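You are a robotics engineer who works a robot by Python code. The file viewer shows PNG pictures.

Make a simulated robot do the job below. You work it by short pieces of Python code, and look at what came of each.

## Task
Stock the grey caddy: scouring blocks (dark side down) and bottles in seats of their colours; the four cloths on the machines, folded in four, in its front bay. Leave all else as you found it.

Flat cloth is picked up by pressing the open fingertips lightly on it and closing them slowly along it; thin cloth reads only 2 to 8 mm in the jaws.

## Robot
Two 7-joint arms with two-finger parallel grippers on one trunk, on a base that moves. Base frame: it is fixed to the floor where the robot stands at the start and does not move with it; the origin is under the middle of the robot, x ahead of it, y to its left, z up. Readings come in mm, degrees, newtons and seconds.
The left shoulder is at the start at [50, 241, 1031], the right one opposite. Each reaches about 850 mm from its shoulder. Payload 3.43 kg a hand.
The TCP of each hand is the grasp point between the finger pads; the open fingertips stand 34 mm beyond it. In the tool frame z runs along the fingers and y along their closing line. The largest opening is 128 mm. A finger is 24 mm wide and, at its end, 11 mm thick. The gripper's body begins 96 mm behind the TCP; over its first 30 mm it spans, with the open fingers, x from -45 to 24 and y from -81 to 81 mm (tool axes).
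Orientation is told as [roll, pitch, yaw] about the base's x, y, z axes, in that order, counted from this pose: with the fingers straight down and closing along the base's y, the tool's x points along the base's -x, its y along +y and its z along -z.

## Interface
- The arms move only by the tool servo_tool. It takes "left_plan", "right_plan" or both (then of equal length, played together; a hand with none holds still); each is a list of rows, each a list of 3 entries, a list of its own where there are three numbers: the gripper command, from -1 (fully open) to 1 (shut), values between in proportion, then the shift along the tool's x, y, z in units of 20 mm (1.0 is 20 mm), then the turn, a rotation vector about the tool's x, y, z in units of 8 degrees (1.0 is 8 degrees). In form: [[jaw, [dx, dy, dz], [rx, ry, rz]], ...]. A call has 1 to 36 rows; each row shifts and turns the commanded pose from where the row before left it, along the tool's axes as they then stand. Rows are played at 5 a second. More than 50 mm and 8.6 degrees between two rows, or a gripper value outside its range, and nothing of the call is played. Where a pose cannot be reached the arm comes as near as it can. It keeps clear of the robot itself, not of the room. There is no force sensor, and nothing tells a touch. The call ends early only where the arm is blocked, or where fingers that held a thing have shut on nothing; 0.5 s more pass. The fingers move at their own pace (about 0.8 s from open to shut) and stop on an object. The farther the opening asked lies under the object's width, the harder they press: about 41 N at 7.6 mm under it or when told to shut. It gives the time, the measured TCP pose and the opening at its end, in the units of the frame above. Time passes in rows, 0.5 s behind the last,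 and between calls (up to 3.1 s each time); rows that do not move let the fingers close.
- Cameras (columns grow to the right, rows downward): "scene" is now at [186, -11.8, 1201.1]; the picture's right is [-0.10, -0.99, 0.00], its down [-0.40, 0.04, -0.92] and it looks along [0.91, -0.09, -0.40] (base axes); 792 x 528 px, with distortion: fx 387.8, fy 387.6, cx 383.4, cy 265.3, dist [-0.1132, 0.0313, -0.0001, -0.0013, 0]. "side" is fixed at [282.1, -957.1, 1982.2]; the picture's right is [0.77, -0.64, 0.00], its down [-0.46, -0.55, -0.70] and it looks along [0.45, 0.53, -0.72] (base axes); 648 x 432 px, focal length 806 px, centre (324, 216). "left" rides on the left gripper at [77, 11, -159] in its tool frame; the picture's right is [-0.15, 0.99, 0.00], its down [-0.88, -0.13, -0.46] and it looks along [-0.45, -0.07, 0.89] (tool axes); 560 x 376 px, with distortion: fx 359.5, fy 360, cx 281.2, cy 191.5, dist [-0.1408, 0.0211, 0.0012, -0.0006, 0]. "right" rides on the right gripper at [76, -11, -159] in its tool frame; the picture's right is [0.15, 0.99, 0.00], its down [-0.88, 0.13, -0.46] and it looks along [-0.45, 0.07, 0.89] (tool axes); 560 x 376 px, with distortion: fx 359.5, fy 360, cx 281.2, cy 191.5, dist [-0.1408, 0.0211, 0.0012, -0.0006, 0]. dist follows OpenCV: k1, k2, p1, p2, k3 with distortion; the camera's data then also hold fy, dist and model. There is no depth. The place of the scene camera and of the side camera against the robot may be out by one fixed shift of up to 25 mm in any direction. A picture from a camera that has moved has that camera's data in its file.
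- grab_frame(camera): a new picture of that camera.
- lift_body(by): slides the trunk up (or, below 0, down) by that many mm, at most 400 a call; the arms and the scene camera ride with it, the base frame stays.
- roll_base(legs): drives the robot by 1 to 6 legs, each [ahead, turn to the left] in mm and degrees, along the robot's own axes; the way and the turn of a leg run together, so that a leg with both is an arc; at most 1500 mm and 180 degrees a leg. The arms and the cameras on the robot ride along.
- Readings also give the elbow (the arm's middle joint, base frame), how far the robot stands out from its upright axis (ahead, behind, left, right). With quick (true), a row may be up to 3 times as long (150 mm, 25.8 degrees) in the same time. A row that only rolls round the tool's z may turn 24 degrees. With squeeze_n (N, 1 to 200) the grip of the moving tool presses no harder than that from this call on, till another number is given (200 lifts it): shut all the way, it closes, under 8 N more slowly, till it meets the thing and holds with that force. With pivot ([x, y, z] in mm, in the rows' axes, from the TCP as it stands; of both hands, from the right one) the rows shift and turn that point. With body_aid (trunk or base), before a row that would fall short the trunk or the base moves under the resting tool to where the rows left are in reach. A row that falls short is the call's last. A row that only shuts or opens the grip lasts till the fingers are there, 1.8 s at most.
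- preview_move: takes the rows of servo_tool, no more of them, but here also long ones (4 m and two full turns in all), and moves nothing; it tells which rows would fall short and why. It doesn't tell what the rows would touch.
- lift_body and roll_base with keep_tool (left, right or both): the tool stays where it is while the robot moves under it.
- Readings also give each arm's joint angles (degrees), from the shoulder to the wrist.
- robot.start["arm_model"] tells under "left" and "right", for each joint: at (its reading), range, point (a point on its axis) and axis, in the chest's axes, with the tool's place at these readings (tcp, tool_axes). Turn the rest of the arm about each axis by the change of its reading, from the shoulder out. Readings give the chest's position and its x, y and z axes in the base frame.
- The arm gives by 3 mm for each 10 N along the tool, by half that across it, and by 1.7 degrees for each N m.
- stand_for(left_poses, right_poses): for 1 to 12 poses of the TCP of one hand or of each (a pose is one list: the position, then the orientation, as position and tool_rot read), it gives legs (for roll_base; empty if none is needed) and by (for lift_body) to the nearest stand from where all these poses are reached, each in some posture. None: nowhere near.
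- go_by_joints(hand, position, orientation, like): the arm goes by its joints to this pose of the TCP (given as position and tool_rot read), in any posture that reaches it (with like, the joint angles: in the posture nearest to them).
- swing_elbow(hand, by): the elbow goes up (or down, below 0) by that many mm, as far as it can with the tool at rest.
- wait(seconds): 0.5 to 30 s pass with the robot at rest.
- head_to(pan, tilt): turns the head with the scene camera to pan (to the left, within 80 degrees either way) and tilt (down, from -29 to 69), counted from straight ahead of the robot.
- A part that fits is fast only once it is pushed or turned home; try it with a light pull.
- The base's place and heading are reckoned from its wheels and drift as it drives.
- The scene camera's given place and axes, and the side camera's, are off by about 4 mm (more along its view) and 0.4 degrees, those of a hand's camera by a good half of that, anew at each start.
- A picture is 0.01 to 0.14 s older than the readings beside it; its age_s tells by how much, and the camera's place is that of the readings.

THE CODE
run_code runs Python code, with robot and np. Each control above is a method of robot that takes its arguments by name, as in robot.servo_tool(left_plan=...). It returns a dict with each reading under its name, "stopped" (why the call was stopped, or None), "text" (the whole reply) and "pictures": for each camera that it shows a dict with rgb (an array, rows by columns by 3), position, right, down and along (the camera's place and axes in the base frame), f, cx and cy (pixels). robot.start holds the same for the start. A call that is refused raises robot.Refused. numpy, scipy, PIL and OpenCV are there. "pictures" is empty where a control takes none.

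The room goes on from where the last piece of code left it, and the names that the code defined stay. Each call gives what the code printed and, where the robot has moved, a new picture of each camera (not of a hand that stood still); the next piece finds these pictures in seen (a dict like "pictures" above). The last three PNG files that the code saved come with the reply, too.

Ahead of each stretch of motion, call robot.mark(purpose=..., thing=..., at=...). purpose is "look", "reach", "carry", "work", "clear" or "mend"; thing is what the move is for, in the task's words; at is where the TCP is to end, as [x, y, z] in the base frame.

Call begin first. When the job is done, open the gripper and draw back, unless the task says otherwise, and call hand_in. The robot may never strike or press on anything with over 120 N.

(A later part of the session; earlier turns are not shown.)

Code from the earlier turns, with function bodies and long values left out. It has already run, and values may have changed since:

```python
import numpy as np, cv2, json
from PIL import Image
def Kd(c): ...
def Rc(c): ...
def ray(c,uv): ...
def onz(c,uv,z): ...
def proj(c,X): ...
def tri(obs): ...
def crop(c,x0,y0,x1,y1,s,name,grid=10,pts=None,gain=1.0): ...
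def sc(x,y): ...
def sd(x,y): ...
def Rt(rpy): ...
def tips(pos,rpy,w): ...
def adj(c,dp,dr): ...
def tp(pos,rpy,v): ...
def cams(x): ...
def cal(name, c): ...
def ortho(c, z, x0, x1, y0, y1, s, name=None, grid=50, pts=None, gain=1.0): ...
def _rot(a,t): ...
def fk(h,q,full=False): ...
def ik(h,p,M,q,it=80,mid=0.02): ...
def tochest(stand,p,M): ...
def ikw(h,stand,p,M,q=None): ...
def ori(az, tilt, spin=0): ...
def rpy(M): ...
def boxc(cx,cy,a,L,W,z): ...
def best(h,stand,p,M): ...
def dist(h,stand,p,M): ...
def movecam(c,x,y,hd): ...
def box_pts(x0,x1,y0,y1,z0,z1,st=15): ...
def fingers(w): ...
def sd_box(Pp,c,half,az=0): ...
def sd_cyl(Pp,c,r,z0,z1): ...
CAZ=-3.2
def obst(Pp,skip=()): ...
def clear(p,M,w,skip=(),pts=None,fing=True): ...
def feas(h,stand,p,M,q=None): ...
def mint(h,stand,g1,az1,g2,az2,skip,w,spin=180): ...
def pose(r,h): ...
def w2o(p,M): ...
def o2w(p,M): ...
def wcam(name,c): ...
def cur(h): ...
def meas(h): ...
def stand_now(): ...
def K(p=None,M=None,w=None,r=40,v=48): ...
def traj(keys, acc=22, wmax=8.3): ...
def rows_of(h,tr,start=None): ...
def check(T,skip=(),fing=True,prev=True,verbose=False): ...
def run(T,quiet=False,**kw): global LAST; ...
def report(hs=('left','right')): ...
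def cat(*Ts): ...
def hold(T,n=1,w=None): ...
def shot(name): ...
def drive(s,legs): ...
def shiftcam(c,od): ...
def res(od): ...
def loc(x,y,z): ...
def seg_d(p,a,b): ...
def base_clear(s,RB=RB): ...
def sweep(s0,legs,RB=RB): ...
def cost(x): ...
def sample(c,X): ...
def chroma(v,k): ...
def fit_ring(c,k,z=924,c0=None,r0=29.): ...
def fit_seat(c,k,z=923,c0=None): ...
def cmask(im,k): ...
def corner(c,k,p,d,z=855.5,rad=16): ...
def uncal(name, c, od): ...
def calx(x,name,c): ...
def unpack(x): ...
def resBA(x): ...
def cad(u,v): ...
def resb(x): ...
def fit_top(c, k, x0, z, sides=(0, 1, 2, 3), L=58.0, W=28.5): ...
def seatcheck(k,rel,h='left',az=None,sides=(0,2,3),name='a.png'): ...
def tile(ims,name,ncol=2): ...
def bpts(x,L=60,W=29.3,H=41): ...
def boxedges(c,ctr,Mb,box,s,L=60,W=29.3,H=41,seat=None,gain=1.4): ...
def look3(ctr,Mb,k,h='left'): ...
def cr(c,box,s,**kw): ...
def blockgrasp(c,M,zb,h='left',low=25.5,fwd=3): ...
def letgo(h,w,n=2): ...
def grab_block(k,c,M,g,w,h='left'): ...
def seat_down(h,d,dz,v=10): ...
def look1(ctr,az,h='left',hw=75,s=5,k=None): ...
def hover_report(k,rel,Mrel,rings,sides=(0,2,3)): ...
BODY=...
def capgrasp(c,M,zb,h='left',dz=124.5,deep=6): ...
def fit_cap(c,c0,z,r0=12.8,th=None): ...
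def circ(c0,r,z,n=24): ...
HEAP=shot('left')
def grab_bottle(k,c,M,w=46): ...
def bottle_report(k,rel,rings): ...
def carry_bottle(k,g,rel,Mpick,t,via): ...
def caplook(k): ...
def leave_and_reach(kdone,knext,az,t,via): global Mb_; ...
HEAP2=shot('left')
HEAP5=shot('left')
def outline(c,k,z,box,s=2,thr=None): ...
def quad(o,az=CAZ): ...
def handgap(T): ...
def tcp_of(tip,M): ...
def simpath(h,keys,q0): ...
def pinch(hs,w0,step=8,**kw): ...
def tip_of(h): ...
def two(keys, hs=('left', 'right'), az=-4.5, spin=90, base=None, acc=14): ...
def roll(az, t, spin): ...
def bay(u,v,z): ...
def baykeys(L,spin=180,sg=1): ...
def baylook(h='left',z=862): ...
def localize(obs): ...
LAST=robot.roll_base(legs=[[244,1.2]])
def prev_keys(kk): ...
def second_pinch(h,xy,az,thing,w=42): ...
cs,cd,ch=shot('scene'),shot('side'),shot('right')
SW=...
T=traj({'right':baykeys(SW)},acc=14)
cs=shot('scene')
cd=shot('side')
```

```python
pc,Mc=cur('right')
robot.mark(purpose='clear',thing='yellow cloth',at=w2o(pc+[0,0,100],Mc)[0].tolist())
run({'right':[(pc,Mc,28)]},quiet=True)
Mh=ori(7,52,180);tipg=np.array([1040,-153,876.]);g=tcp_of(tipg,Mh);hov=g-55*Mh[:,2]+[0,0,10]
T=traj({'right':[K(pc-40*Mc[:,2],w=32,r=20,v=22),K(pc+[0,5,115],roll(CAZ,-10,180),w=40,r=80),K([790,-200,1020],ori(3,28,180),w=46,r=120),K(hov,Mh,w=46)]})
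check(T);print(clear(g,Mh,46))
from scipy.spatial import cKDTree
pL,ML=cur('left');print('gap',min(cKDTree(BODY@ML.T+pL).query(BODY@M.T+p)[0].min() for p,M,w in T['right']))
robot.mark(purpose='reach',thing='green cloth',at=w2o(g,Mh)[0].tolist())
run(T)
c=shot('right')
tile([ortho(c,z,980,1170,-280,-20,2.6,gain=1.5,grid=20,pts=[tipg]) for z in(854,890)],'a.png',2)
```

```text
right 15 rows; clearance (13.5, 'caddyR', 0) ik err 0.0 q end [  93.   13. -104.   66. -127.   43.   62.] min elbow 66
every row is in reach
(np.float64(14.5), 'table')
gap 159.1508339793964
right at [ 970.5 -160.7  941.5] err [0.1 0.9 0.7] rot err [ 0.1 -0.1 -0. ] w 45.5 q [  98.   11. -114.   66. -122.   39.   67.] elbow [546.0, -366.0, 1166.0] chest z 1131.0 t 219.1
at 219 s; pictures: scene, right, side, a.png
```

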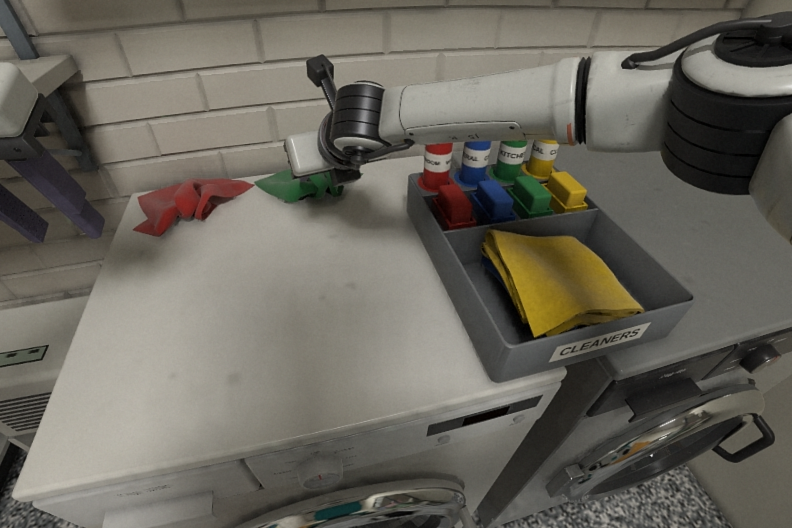

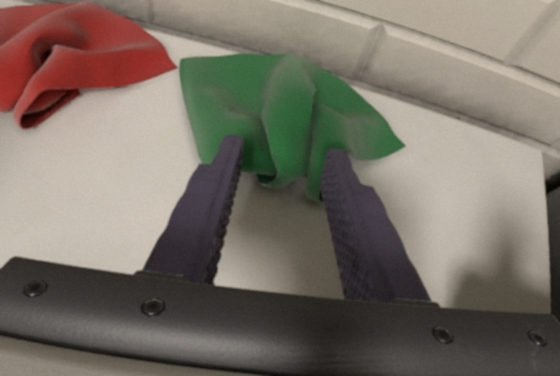

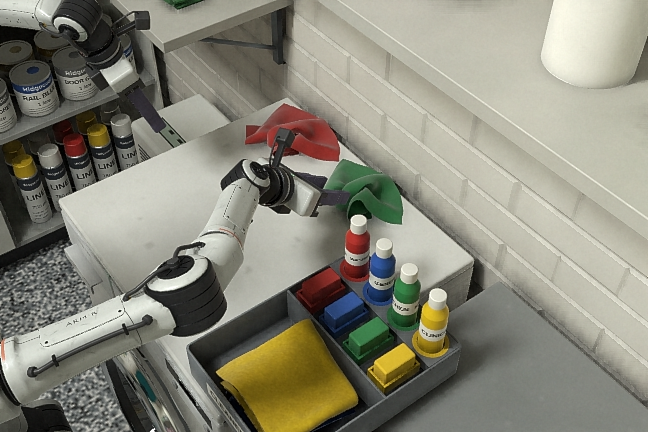

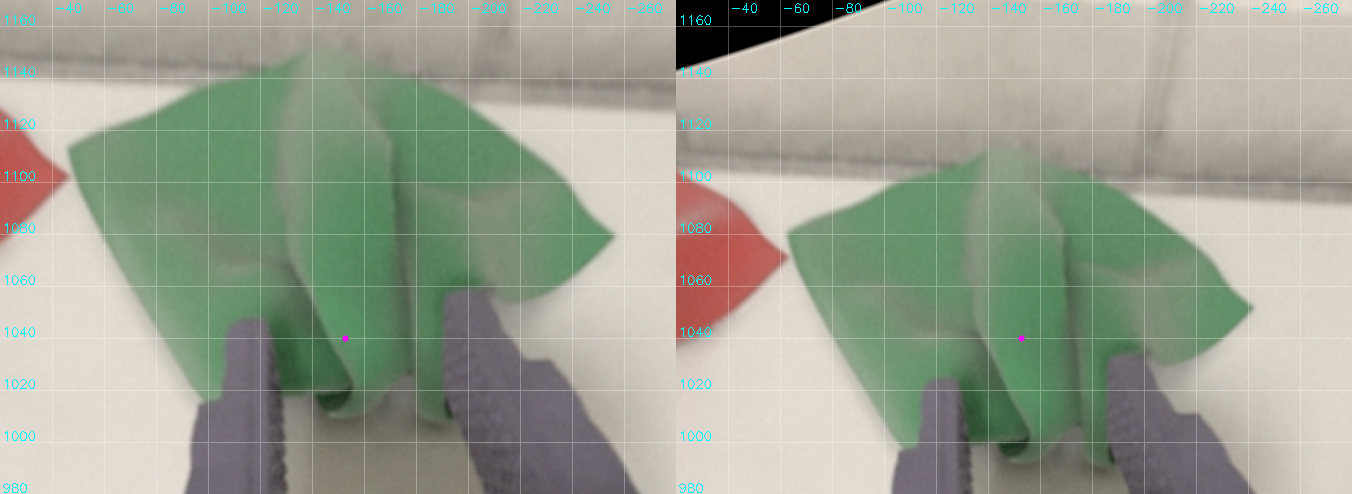

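```python
import inspect
report()
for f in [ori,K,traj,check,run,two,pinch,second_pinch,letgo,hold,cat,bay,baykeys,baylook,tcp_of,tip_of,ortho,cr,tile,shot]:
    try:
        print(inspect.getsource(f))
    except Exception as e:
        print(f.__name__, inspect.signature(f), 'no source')
```

```text
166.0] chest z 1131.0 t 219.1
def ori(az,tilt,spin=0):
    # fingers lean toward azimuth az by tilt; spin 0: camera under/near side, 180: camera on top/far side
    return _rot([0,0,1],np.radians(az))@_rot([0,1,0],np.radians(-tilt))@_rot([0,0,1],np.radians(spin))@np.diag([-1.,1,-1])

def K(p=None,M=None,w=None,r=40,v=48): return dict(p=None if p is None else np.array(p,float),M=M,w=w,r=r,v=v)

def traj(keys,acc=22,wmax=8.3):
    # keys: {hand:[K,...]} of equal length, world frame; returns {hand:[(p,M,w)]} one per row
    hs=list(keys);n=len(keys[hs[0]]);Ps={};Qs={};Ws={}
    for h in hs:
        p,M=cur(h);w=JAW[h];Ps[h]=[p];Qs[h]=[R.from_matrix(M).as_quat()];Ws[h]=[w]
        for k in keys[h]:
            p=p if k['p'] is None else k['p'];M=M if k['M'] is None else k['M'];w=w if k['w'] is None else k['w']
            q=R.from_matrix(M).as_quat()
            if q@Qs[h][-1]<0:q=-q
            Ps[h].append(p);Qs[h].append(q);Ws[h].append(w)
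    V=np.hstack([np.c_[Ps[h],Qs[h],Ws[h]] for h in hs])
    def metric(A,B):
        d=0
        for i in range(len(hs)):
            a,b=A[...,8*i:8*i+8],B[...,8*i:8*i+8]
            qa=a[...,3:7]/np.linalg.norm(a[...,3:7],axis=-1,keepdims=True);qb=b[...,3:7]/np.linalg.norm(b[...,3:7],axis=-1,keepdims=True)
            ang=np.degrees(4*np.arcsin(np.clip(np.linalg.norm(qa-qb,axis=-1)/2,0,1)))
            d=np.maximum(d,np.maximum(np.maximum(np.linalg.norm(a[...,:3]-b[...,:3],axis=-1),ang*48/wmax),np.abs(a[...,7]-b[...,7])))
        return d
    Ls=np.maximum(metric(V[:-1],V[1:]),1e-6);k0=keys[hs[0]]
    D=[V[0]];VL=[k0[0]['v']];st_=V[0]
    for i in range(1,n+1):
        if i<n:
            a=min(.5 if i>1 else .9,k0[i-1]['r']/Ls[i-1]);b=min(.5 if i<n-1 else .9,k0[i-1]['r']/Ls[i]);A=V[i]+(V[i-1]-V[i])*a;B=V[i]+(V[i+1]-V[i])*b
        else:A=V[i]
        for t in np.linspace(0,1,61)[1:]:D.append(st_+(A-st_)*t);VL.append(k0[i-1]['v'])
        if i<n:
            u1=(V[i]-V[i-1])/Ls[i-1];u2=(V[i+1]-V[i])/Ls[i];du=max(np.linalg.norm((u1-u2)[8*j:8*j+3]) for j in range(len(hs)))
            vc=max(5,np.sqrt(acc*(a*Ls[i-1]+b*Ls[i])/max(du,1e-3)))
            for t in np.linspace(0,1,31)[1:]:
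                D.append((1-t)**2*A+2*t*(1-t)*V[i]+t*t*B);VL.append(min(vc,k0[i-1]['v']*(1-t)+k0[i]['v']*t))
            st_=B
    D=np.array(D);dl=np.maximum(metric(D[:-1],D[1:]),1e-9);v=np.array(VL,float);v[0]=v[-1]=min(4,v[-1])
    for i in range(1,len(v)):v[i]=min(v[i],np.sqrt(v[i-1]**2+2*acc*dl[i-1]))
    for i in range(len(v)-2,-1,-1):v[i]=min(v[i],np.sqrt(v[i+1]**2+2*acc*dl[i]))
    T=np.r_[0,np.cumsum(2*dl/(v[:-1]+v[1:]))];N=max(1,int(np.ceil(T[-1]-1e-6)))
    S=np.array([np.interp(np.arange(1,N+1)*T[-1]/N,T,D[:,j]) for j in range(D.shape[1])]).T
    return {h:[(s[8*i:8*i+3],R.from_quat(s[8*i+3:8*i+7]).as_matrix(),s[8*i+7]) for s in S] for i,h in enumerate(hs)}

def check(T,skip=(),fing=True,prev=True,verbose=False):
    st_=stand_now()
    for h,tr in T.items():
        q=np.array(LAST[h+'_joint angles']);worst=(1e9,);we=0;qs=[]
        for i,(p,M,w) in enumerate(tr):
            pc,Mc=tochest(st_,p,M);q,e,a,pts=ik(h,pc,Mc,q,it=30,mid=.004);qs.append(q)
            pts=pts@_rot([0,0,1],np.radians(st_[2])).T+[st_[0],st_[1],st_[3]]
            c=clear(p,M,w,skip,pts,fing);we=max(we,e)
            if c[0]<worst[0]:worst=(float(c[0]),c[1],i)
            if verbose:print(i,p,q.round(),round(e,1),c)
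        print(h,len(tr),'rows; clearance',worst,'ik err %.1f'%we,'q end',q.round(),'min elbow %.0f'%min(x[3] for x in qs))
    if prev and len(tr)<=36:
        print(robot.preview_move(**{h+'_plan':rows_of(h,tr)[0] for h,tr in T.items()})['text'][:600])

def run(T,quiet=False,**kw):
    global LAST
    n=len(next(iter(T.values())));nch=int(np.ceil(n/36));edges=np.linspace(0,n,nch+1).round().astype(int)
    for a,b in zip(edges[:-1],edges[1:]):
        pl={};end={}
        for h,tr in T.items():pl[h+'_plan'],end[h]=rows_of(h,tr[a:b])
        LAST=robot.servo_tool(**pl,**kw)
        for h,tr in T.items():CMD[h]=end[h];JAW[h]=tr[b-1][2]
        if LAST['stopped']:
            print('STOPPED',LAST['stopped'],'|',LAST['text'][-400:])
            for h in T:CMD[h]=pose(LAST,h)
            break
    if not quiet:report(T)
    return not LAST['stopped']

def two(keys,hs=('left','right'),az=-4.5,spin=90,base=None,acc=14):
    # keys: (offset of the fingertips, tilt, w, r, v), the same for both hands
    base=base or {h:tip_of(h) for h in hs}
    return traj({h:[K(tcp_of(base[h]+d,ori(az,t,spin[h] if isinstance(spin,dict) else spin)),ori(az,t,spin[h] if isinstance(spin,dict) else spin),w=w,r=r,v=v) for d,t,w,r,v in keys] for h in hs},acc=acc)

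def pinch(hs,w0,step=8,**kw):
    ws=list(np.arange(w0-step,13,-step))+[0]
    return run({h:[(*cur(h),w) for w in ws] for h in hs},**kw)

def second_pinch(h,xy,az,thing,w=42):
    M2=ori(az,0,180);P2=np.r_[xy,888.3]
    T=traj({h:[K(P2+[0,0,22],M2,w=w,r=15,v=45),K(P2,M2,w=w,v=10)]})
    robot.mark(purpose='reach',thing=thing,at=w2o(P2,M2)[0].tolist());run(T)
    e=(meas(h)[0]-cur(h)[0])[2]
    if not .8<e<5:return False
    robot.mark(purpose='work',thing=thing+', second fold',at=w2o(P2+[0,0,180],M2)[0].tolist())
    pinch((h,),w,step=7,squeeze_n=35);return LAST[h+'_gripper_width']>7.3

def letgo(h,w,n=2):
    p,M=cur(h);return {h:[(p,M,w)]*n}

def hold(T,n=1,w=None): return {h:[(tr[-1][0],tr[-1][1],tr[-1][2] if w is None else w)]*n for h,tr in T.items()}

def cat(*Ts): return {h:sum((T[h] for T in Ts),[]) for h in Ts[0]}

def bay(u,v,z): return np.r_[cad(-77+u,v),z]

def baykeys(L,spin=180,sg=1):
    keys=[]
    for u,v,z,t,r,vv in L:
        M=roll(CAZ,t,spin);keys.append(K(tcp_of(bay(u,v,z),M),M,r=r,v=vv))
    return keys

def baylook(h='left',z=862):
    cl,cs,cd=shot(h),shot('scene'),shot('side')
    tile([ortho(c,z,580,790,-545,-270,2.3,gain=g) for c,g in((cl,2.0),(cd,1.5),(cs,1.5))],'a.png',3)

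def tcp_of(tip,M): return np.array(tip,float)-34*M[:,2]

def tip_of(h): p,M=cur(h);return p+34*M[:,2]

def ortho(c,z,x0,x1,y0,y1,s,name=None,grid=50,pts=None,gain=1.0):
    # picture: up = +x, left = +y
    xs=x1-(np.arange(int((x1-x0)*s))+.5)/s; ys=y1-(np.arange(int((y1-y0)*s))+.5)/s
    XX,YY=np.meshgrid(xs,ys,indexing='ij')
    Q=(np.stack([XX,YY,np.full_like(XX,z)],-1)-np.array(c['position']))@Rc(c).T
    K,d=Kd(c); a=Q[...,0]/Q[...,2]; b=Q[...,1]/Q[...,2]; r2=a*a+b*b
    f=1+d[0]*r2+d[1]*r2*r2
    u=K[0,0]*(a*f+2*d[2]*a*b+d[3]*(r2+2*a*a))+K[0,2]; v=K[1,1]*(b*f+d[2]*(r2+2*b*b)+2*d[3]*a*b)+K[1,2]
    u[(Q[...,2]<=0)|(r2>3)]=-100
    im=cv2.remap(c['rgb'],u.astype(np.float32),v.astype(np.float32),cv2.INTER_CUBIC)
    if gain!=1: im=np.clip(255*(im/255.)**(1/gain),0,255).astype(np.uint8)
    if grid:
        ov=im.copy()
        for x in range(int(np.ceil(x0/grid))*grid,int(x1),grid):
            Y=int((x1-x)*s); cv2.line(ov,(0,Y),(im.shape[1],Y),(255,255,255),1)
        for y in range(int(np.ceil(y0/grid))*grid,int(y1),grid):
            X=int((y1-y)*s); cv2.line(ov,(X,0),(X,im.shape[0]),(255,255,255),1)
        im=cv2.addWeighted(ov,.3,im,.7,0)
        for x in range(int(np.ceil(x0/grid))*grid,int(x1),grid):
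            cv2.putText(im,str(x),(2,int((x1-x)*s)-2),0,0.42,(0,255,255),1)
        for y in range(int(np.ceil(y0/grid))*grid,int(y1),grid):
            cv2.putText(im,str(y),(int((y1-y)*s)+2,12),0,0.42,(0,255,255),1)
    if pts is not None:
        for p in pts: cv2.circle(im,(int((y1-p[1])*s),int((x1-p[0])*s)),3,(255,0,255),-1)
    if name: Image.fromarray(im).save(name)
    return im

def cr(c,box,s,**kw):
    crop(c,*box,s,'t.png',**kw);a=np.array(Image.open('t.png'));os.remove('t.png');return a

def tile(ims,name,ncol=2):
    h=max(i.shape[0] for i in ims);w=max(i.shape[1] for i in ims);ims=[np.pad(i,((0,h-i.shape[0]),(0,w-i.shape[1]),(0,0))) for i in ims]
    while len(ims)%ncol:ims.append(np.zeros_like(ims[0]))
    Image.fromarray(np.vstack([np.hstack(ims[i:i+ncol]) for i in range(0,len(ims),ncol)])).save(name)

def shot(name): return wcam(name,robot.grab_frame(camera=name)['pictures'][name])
at 219 s; pictures: none, as the robot has not moved
```

```python
cs,cd,crr,cl=shot('scene'),shot('side'),shot('right'),shot('left')
Image.fromarray(cs['rgb']).resize((1584,1056),Image.BICUBIC).save('a.png')
Image.fromarray(cd['rgb']).resize((1296,864),Image.BICUBIC).save('b.png')
tile([cv2.resize(crr['rgb'],None,fx=1.6,fy=1.6,interpolation=cv2.INTER_CUBIC),cv2.resize(cl['rgb'],None,fx=1.6,fy=1.6,interpolation=cv2.INTER_CUBIC)],'c.png',2)
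print(tipg,g,cur('right')[0],cur('left')[0])
```

```text
[1040. -153.  876.] [1013.4 -156.3  896.9] [ 970.4 -161.5  940.8] [ 790.  135. 1040.]
at 219 s; pictures: a.png, b.png, c.png
```

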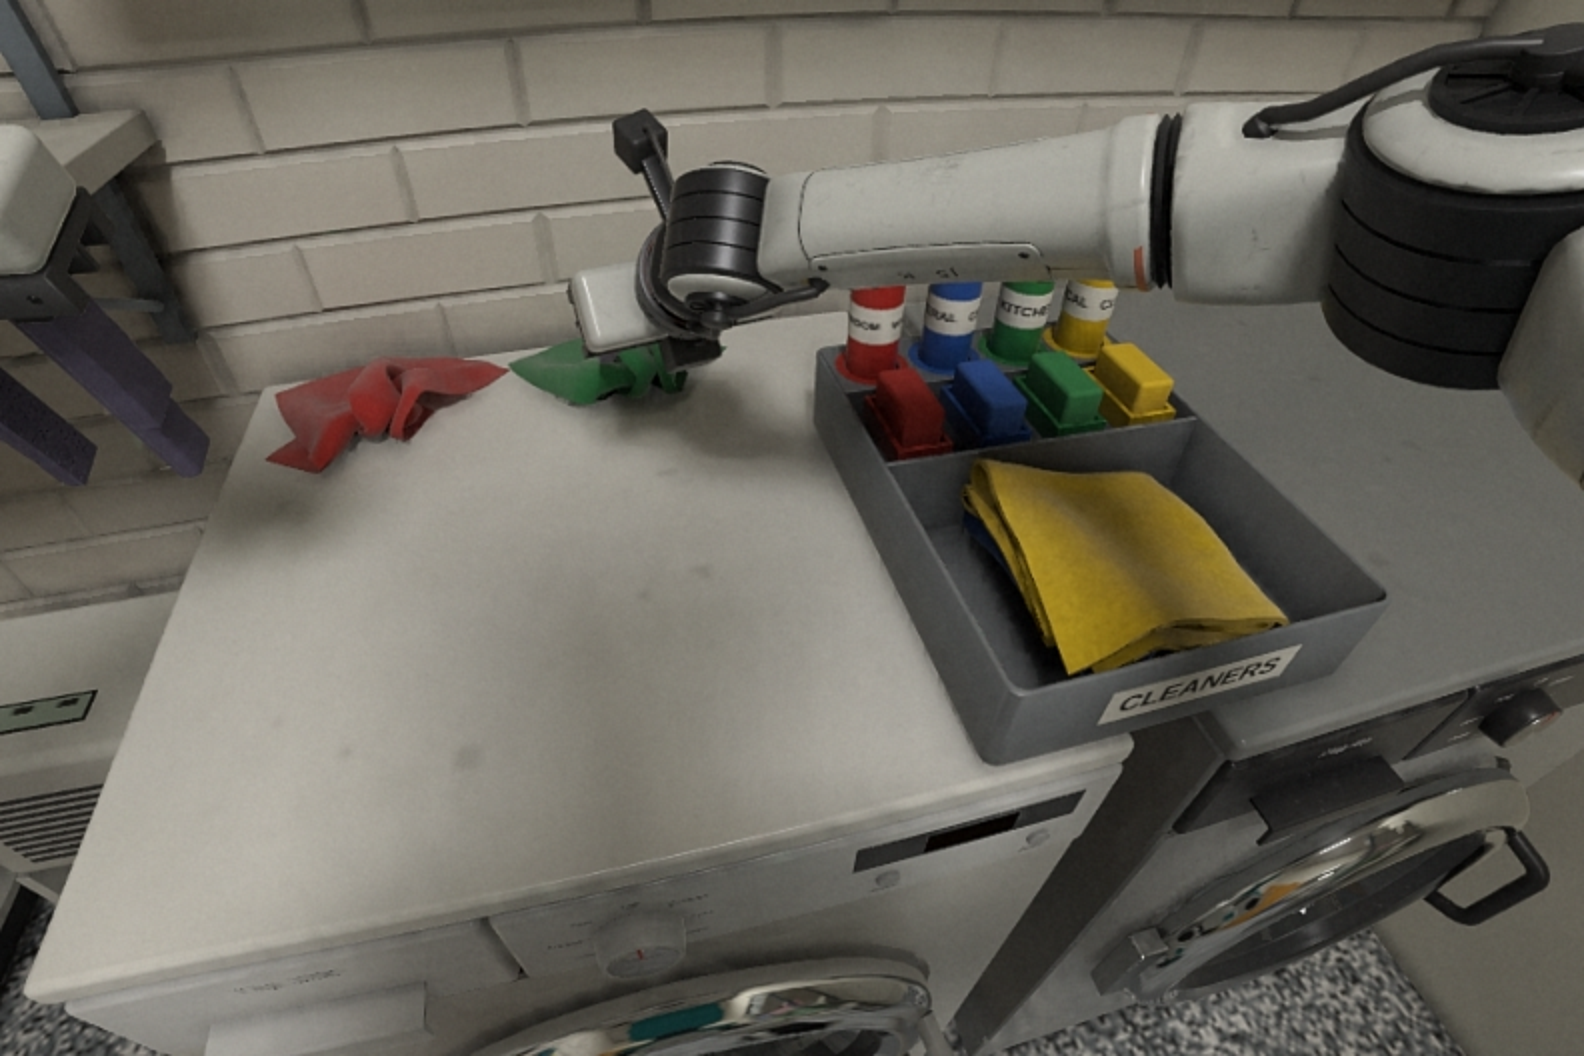

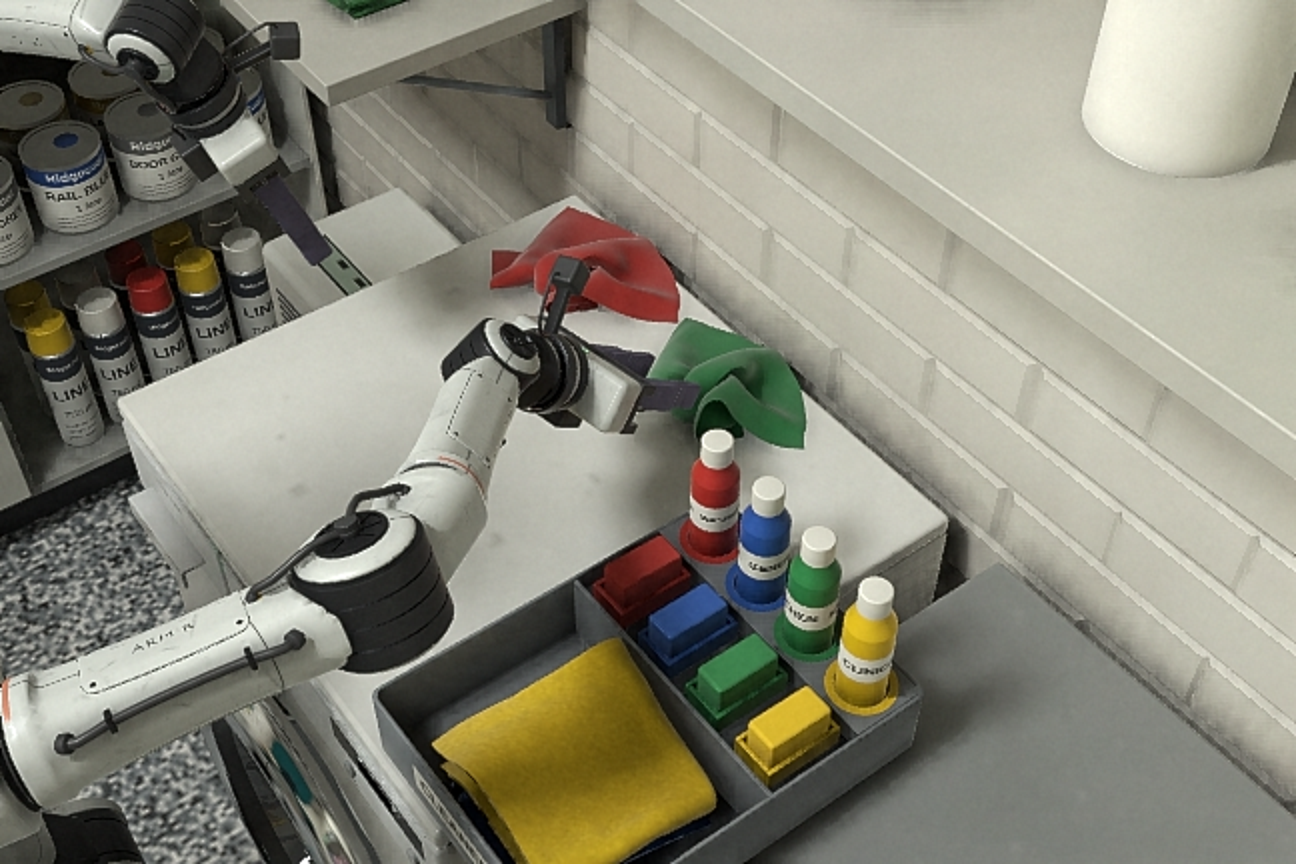

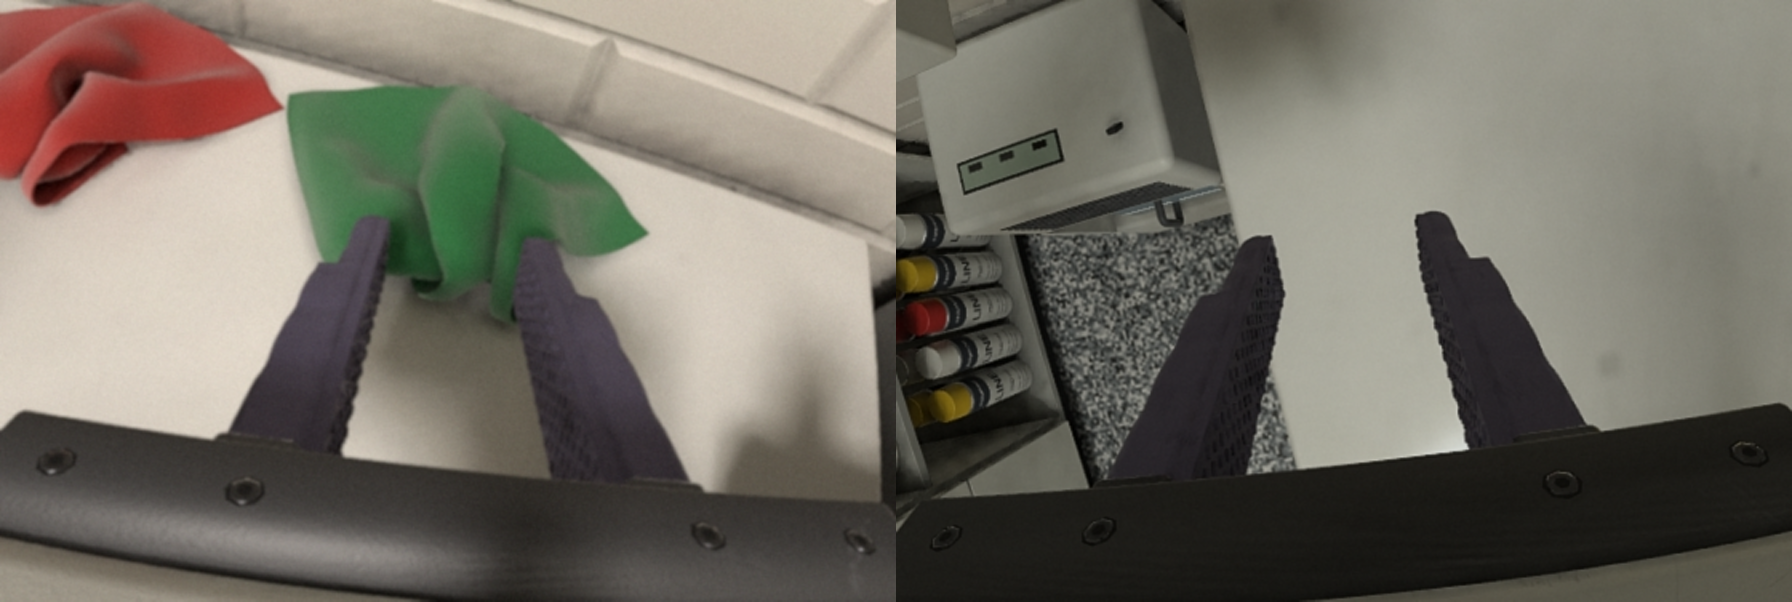

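```python
T=traj({'right':[K(g,Mh,w=46,v=22)]},acc=14)
check(T)
robot.mark(purpose='reach',thing='green cloth',at=w2o(g,Mh)[0].tolist())
if run(T):
    pinch(('right',),46,step=10,squeeze_n=35)
crr=shot('right');cd=shot('side')
tile([cv2.resize(crr['rgb'],None,fx=1.6,fy=1.6,interpolation=cv2.INTER_CUBIC),cr(cd,(260,90,440,240),4)],'a.png',2)
```

```text
right 4 rows; clearance (14.5, 'table', 3) ik err 0.0 q end [  88.    2. -108.   44. -118.   33.   52.] min elbow 44
every row is in reach
right at [1013.6 -156.1  898. ] err [0.2 0.2 1.1] rot err [ 0.1 -0.1 -0. ] w 45.5 q [  90.    2. -114.   44. -114.   31.   54.] elbow [557.0, -315.0, 1122.0] chest z 1131.5 t 220.6
right at [1013.4 -155.9  898.1] err [0.  0.4 1.2] rot err [ 0.1 -0.2 -0.1] w 2.8 q [  90.    2. -114.   44. -114.   31.   54.] elbow [557.0, -315.0, 1122.0] chest z 1131.5 t 223.2
at 223 s; pictures: scene, right, side, a.png
```

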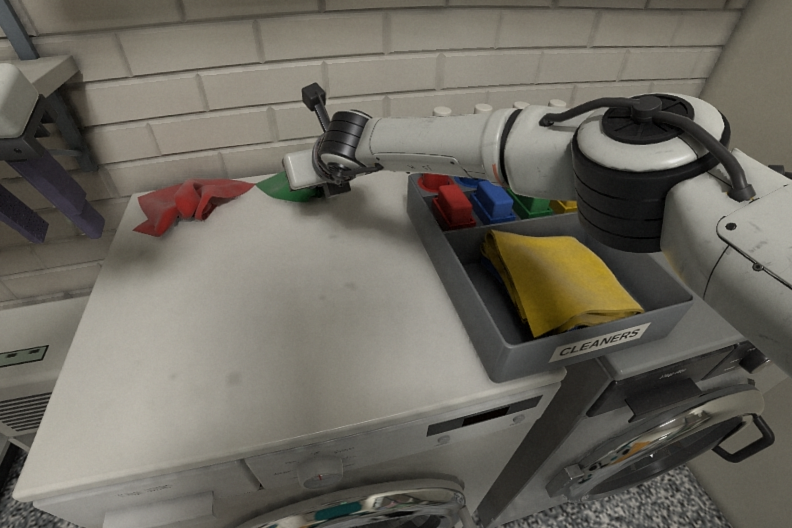

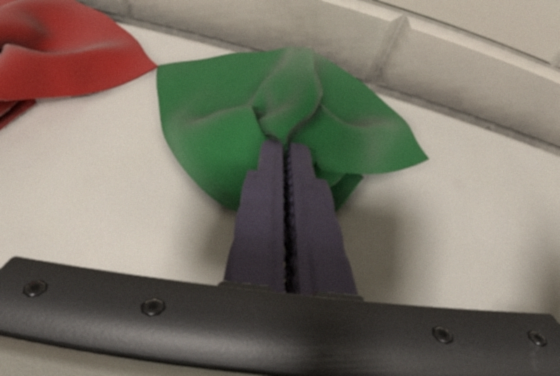

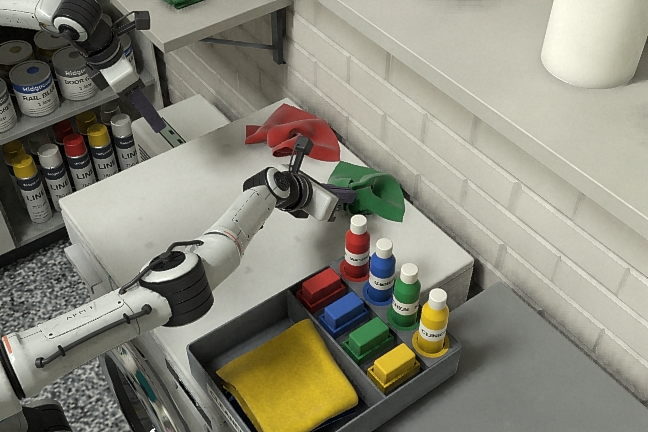

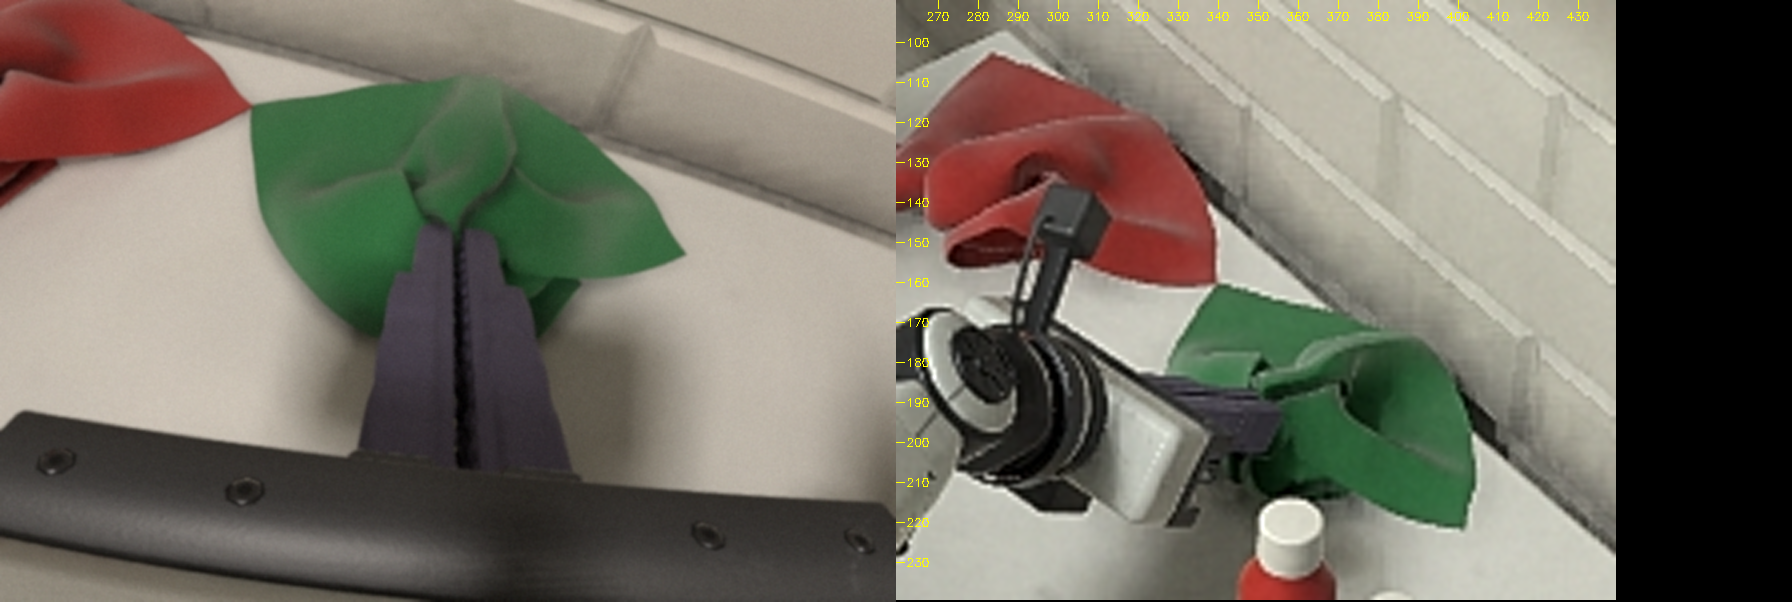

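```python
Me=ori(9,36,180);tipe=np.array([752,-80,879.])
T=traj({'right':[K(tcp_of(tipe,Me),Me,v=30)]},acc=10)
check(T)
robot.mark(purpose='carry',thing='green cloth, to the clear part of the top',at=w2o(tcp_of(tipe,Me),Me)[0].tolist())
run(T)
crr=shot('right');cd=shot('side');cs=shot('scene');cl=shot('left')
tile([ortho(c,856,640,940,-260,100,2.2,gain=1.5) for c in (crr,cd,cs,cl)],'a.png',2)
```

```text
right 12 rows; clearance (14.7, 'table', 0) ik err 0.0 q end [  98.   16. -104.  111. -124.   71.   88.] min elbow 48
every row is in reach
right at [732.4 -82.9 907. ] err [0.2 0.2 0.5] rot err [-0.1 -0.3  0.2] w 2.8 q [ 106.   13. -112.  111. -121.   64.   93.] elbow [535.0, -376.0, 1210.0] chest z 1130.9 t 226.1
at 226 s; pictures: scene, right, side, a.png
```

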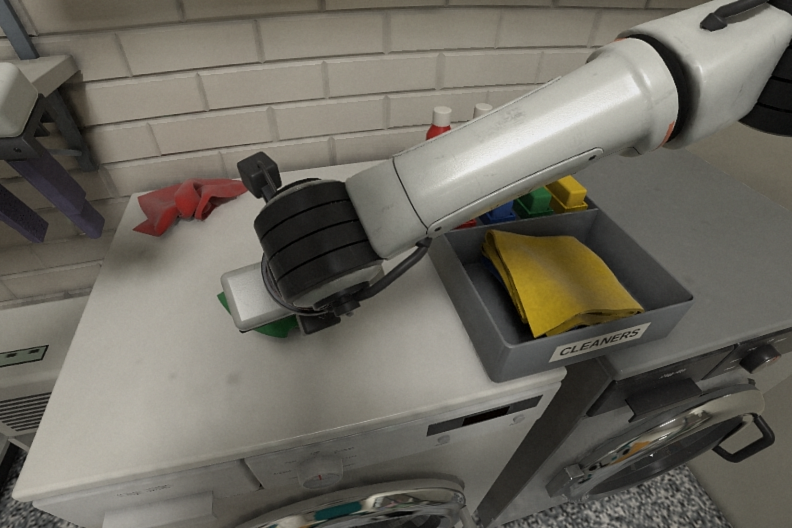

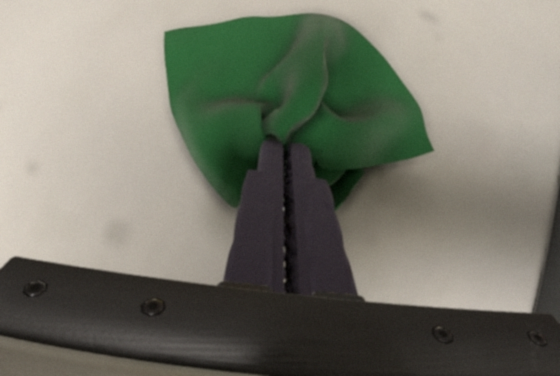

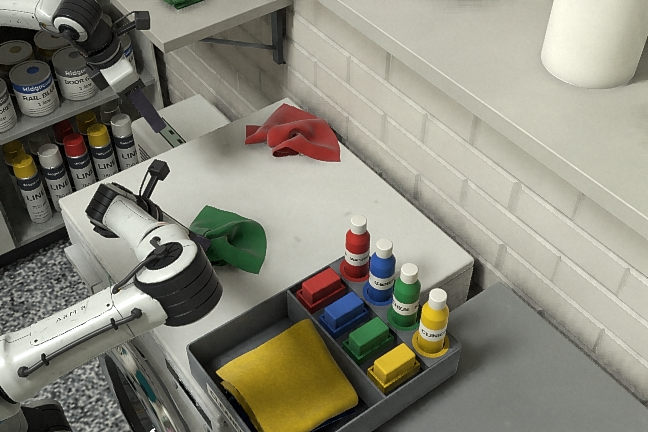

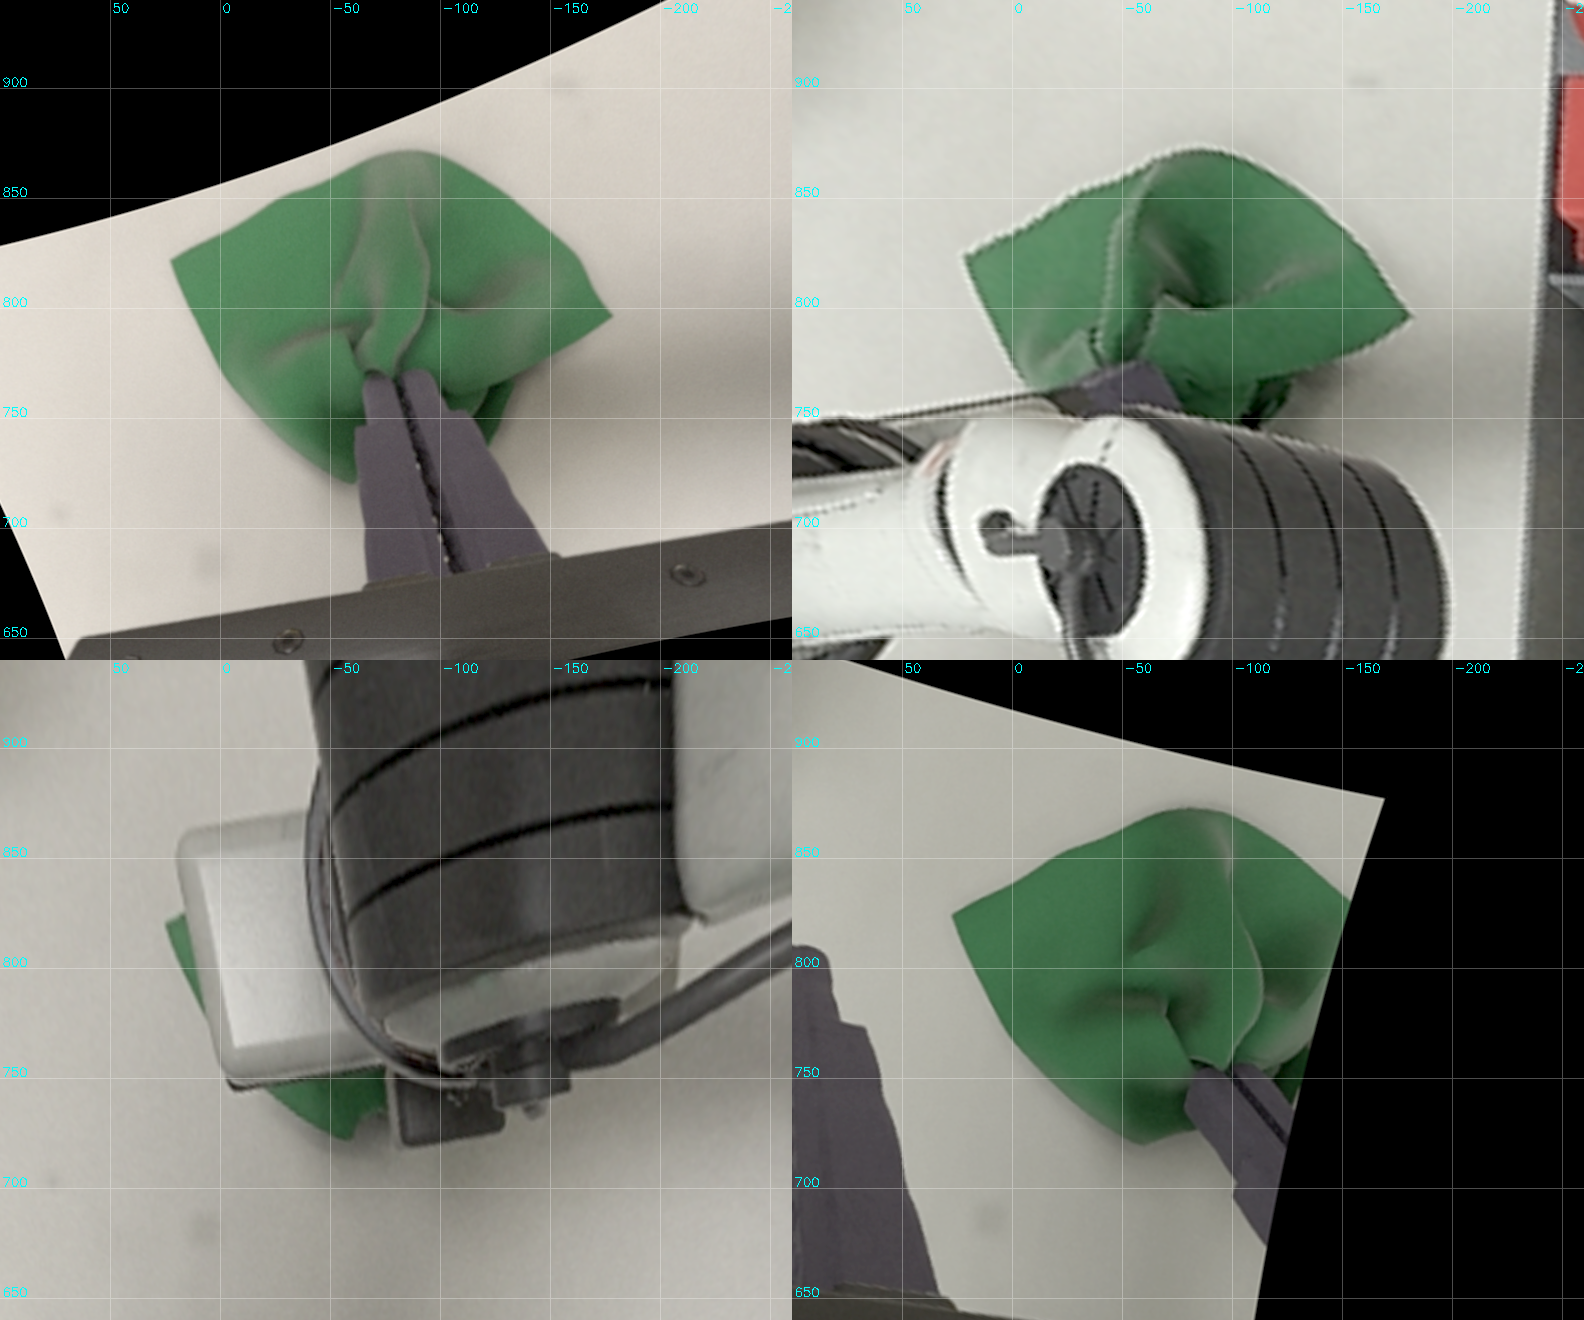

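```python
G1=dict(r=crr,d=cd,s=cs,l=cl)
tile([cr(crr,(290,60,450,220),5,gain=1.6),cr(cd,(180,195,280,285),8,gain=1.6),cr(cl,(380,0,560,200),4,gain=1.8),cr(cs,(200,270,320,350),7,gain=1.8)],'a.png',2)
```

```text
at 226 s; pictures: a.png
```

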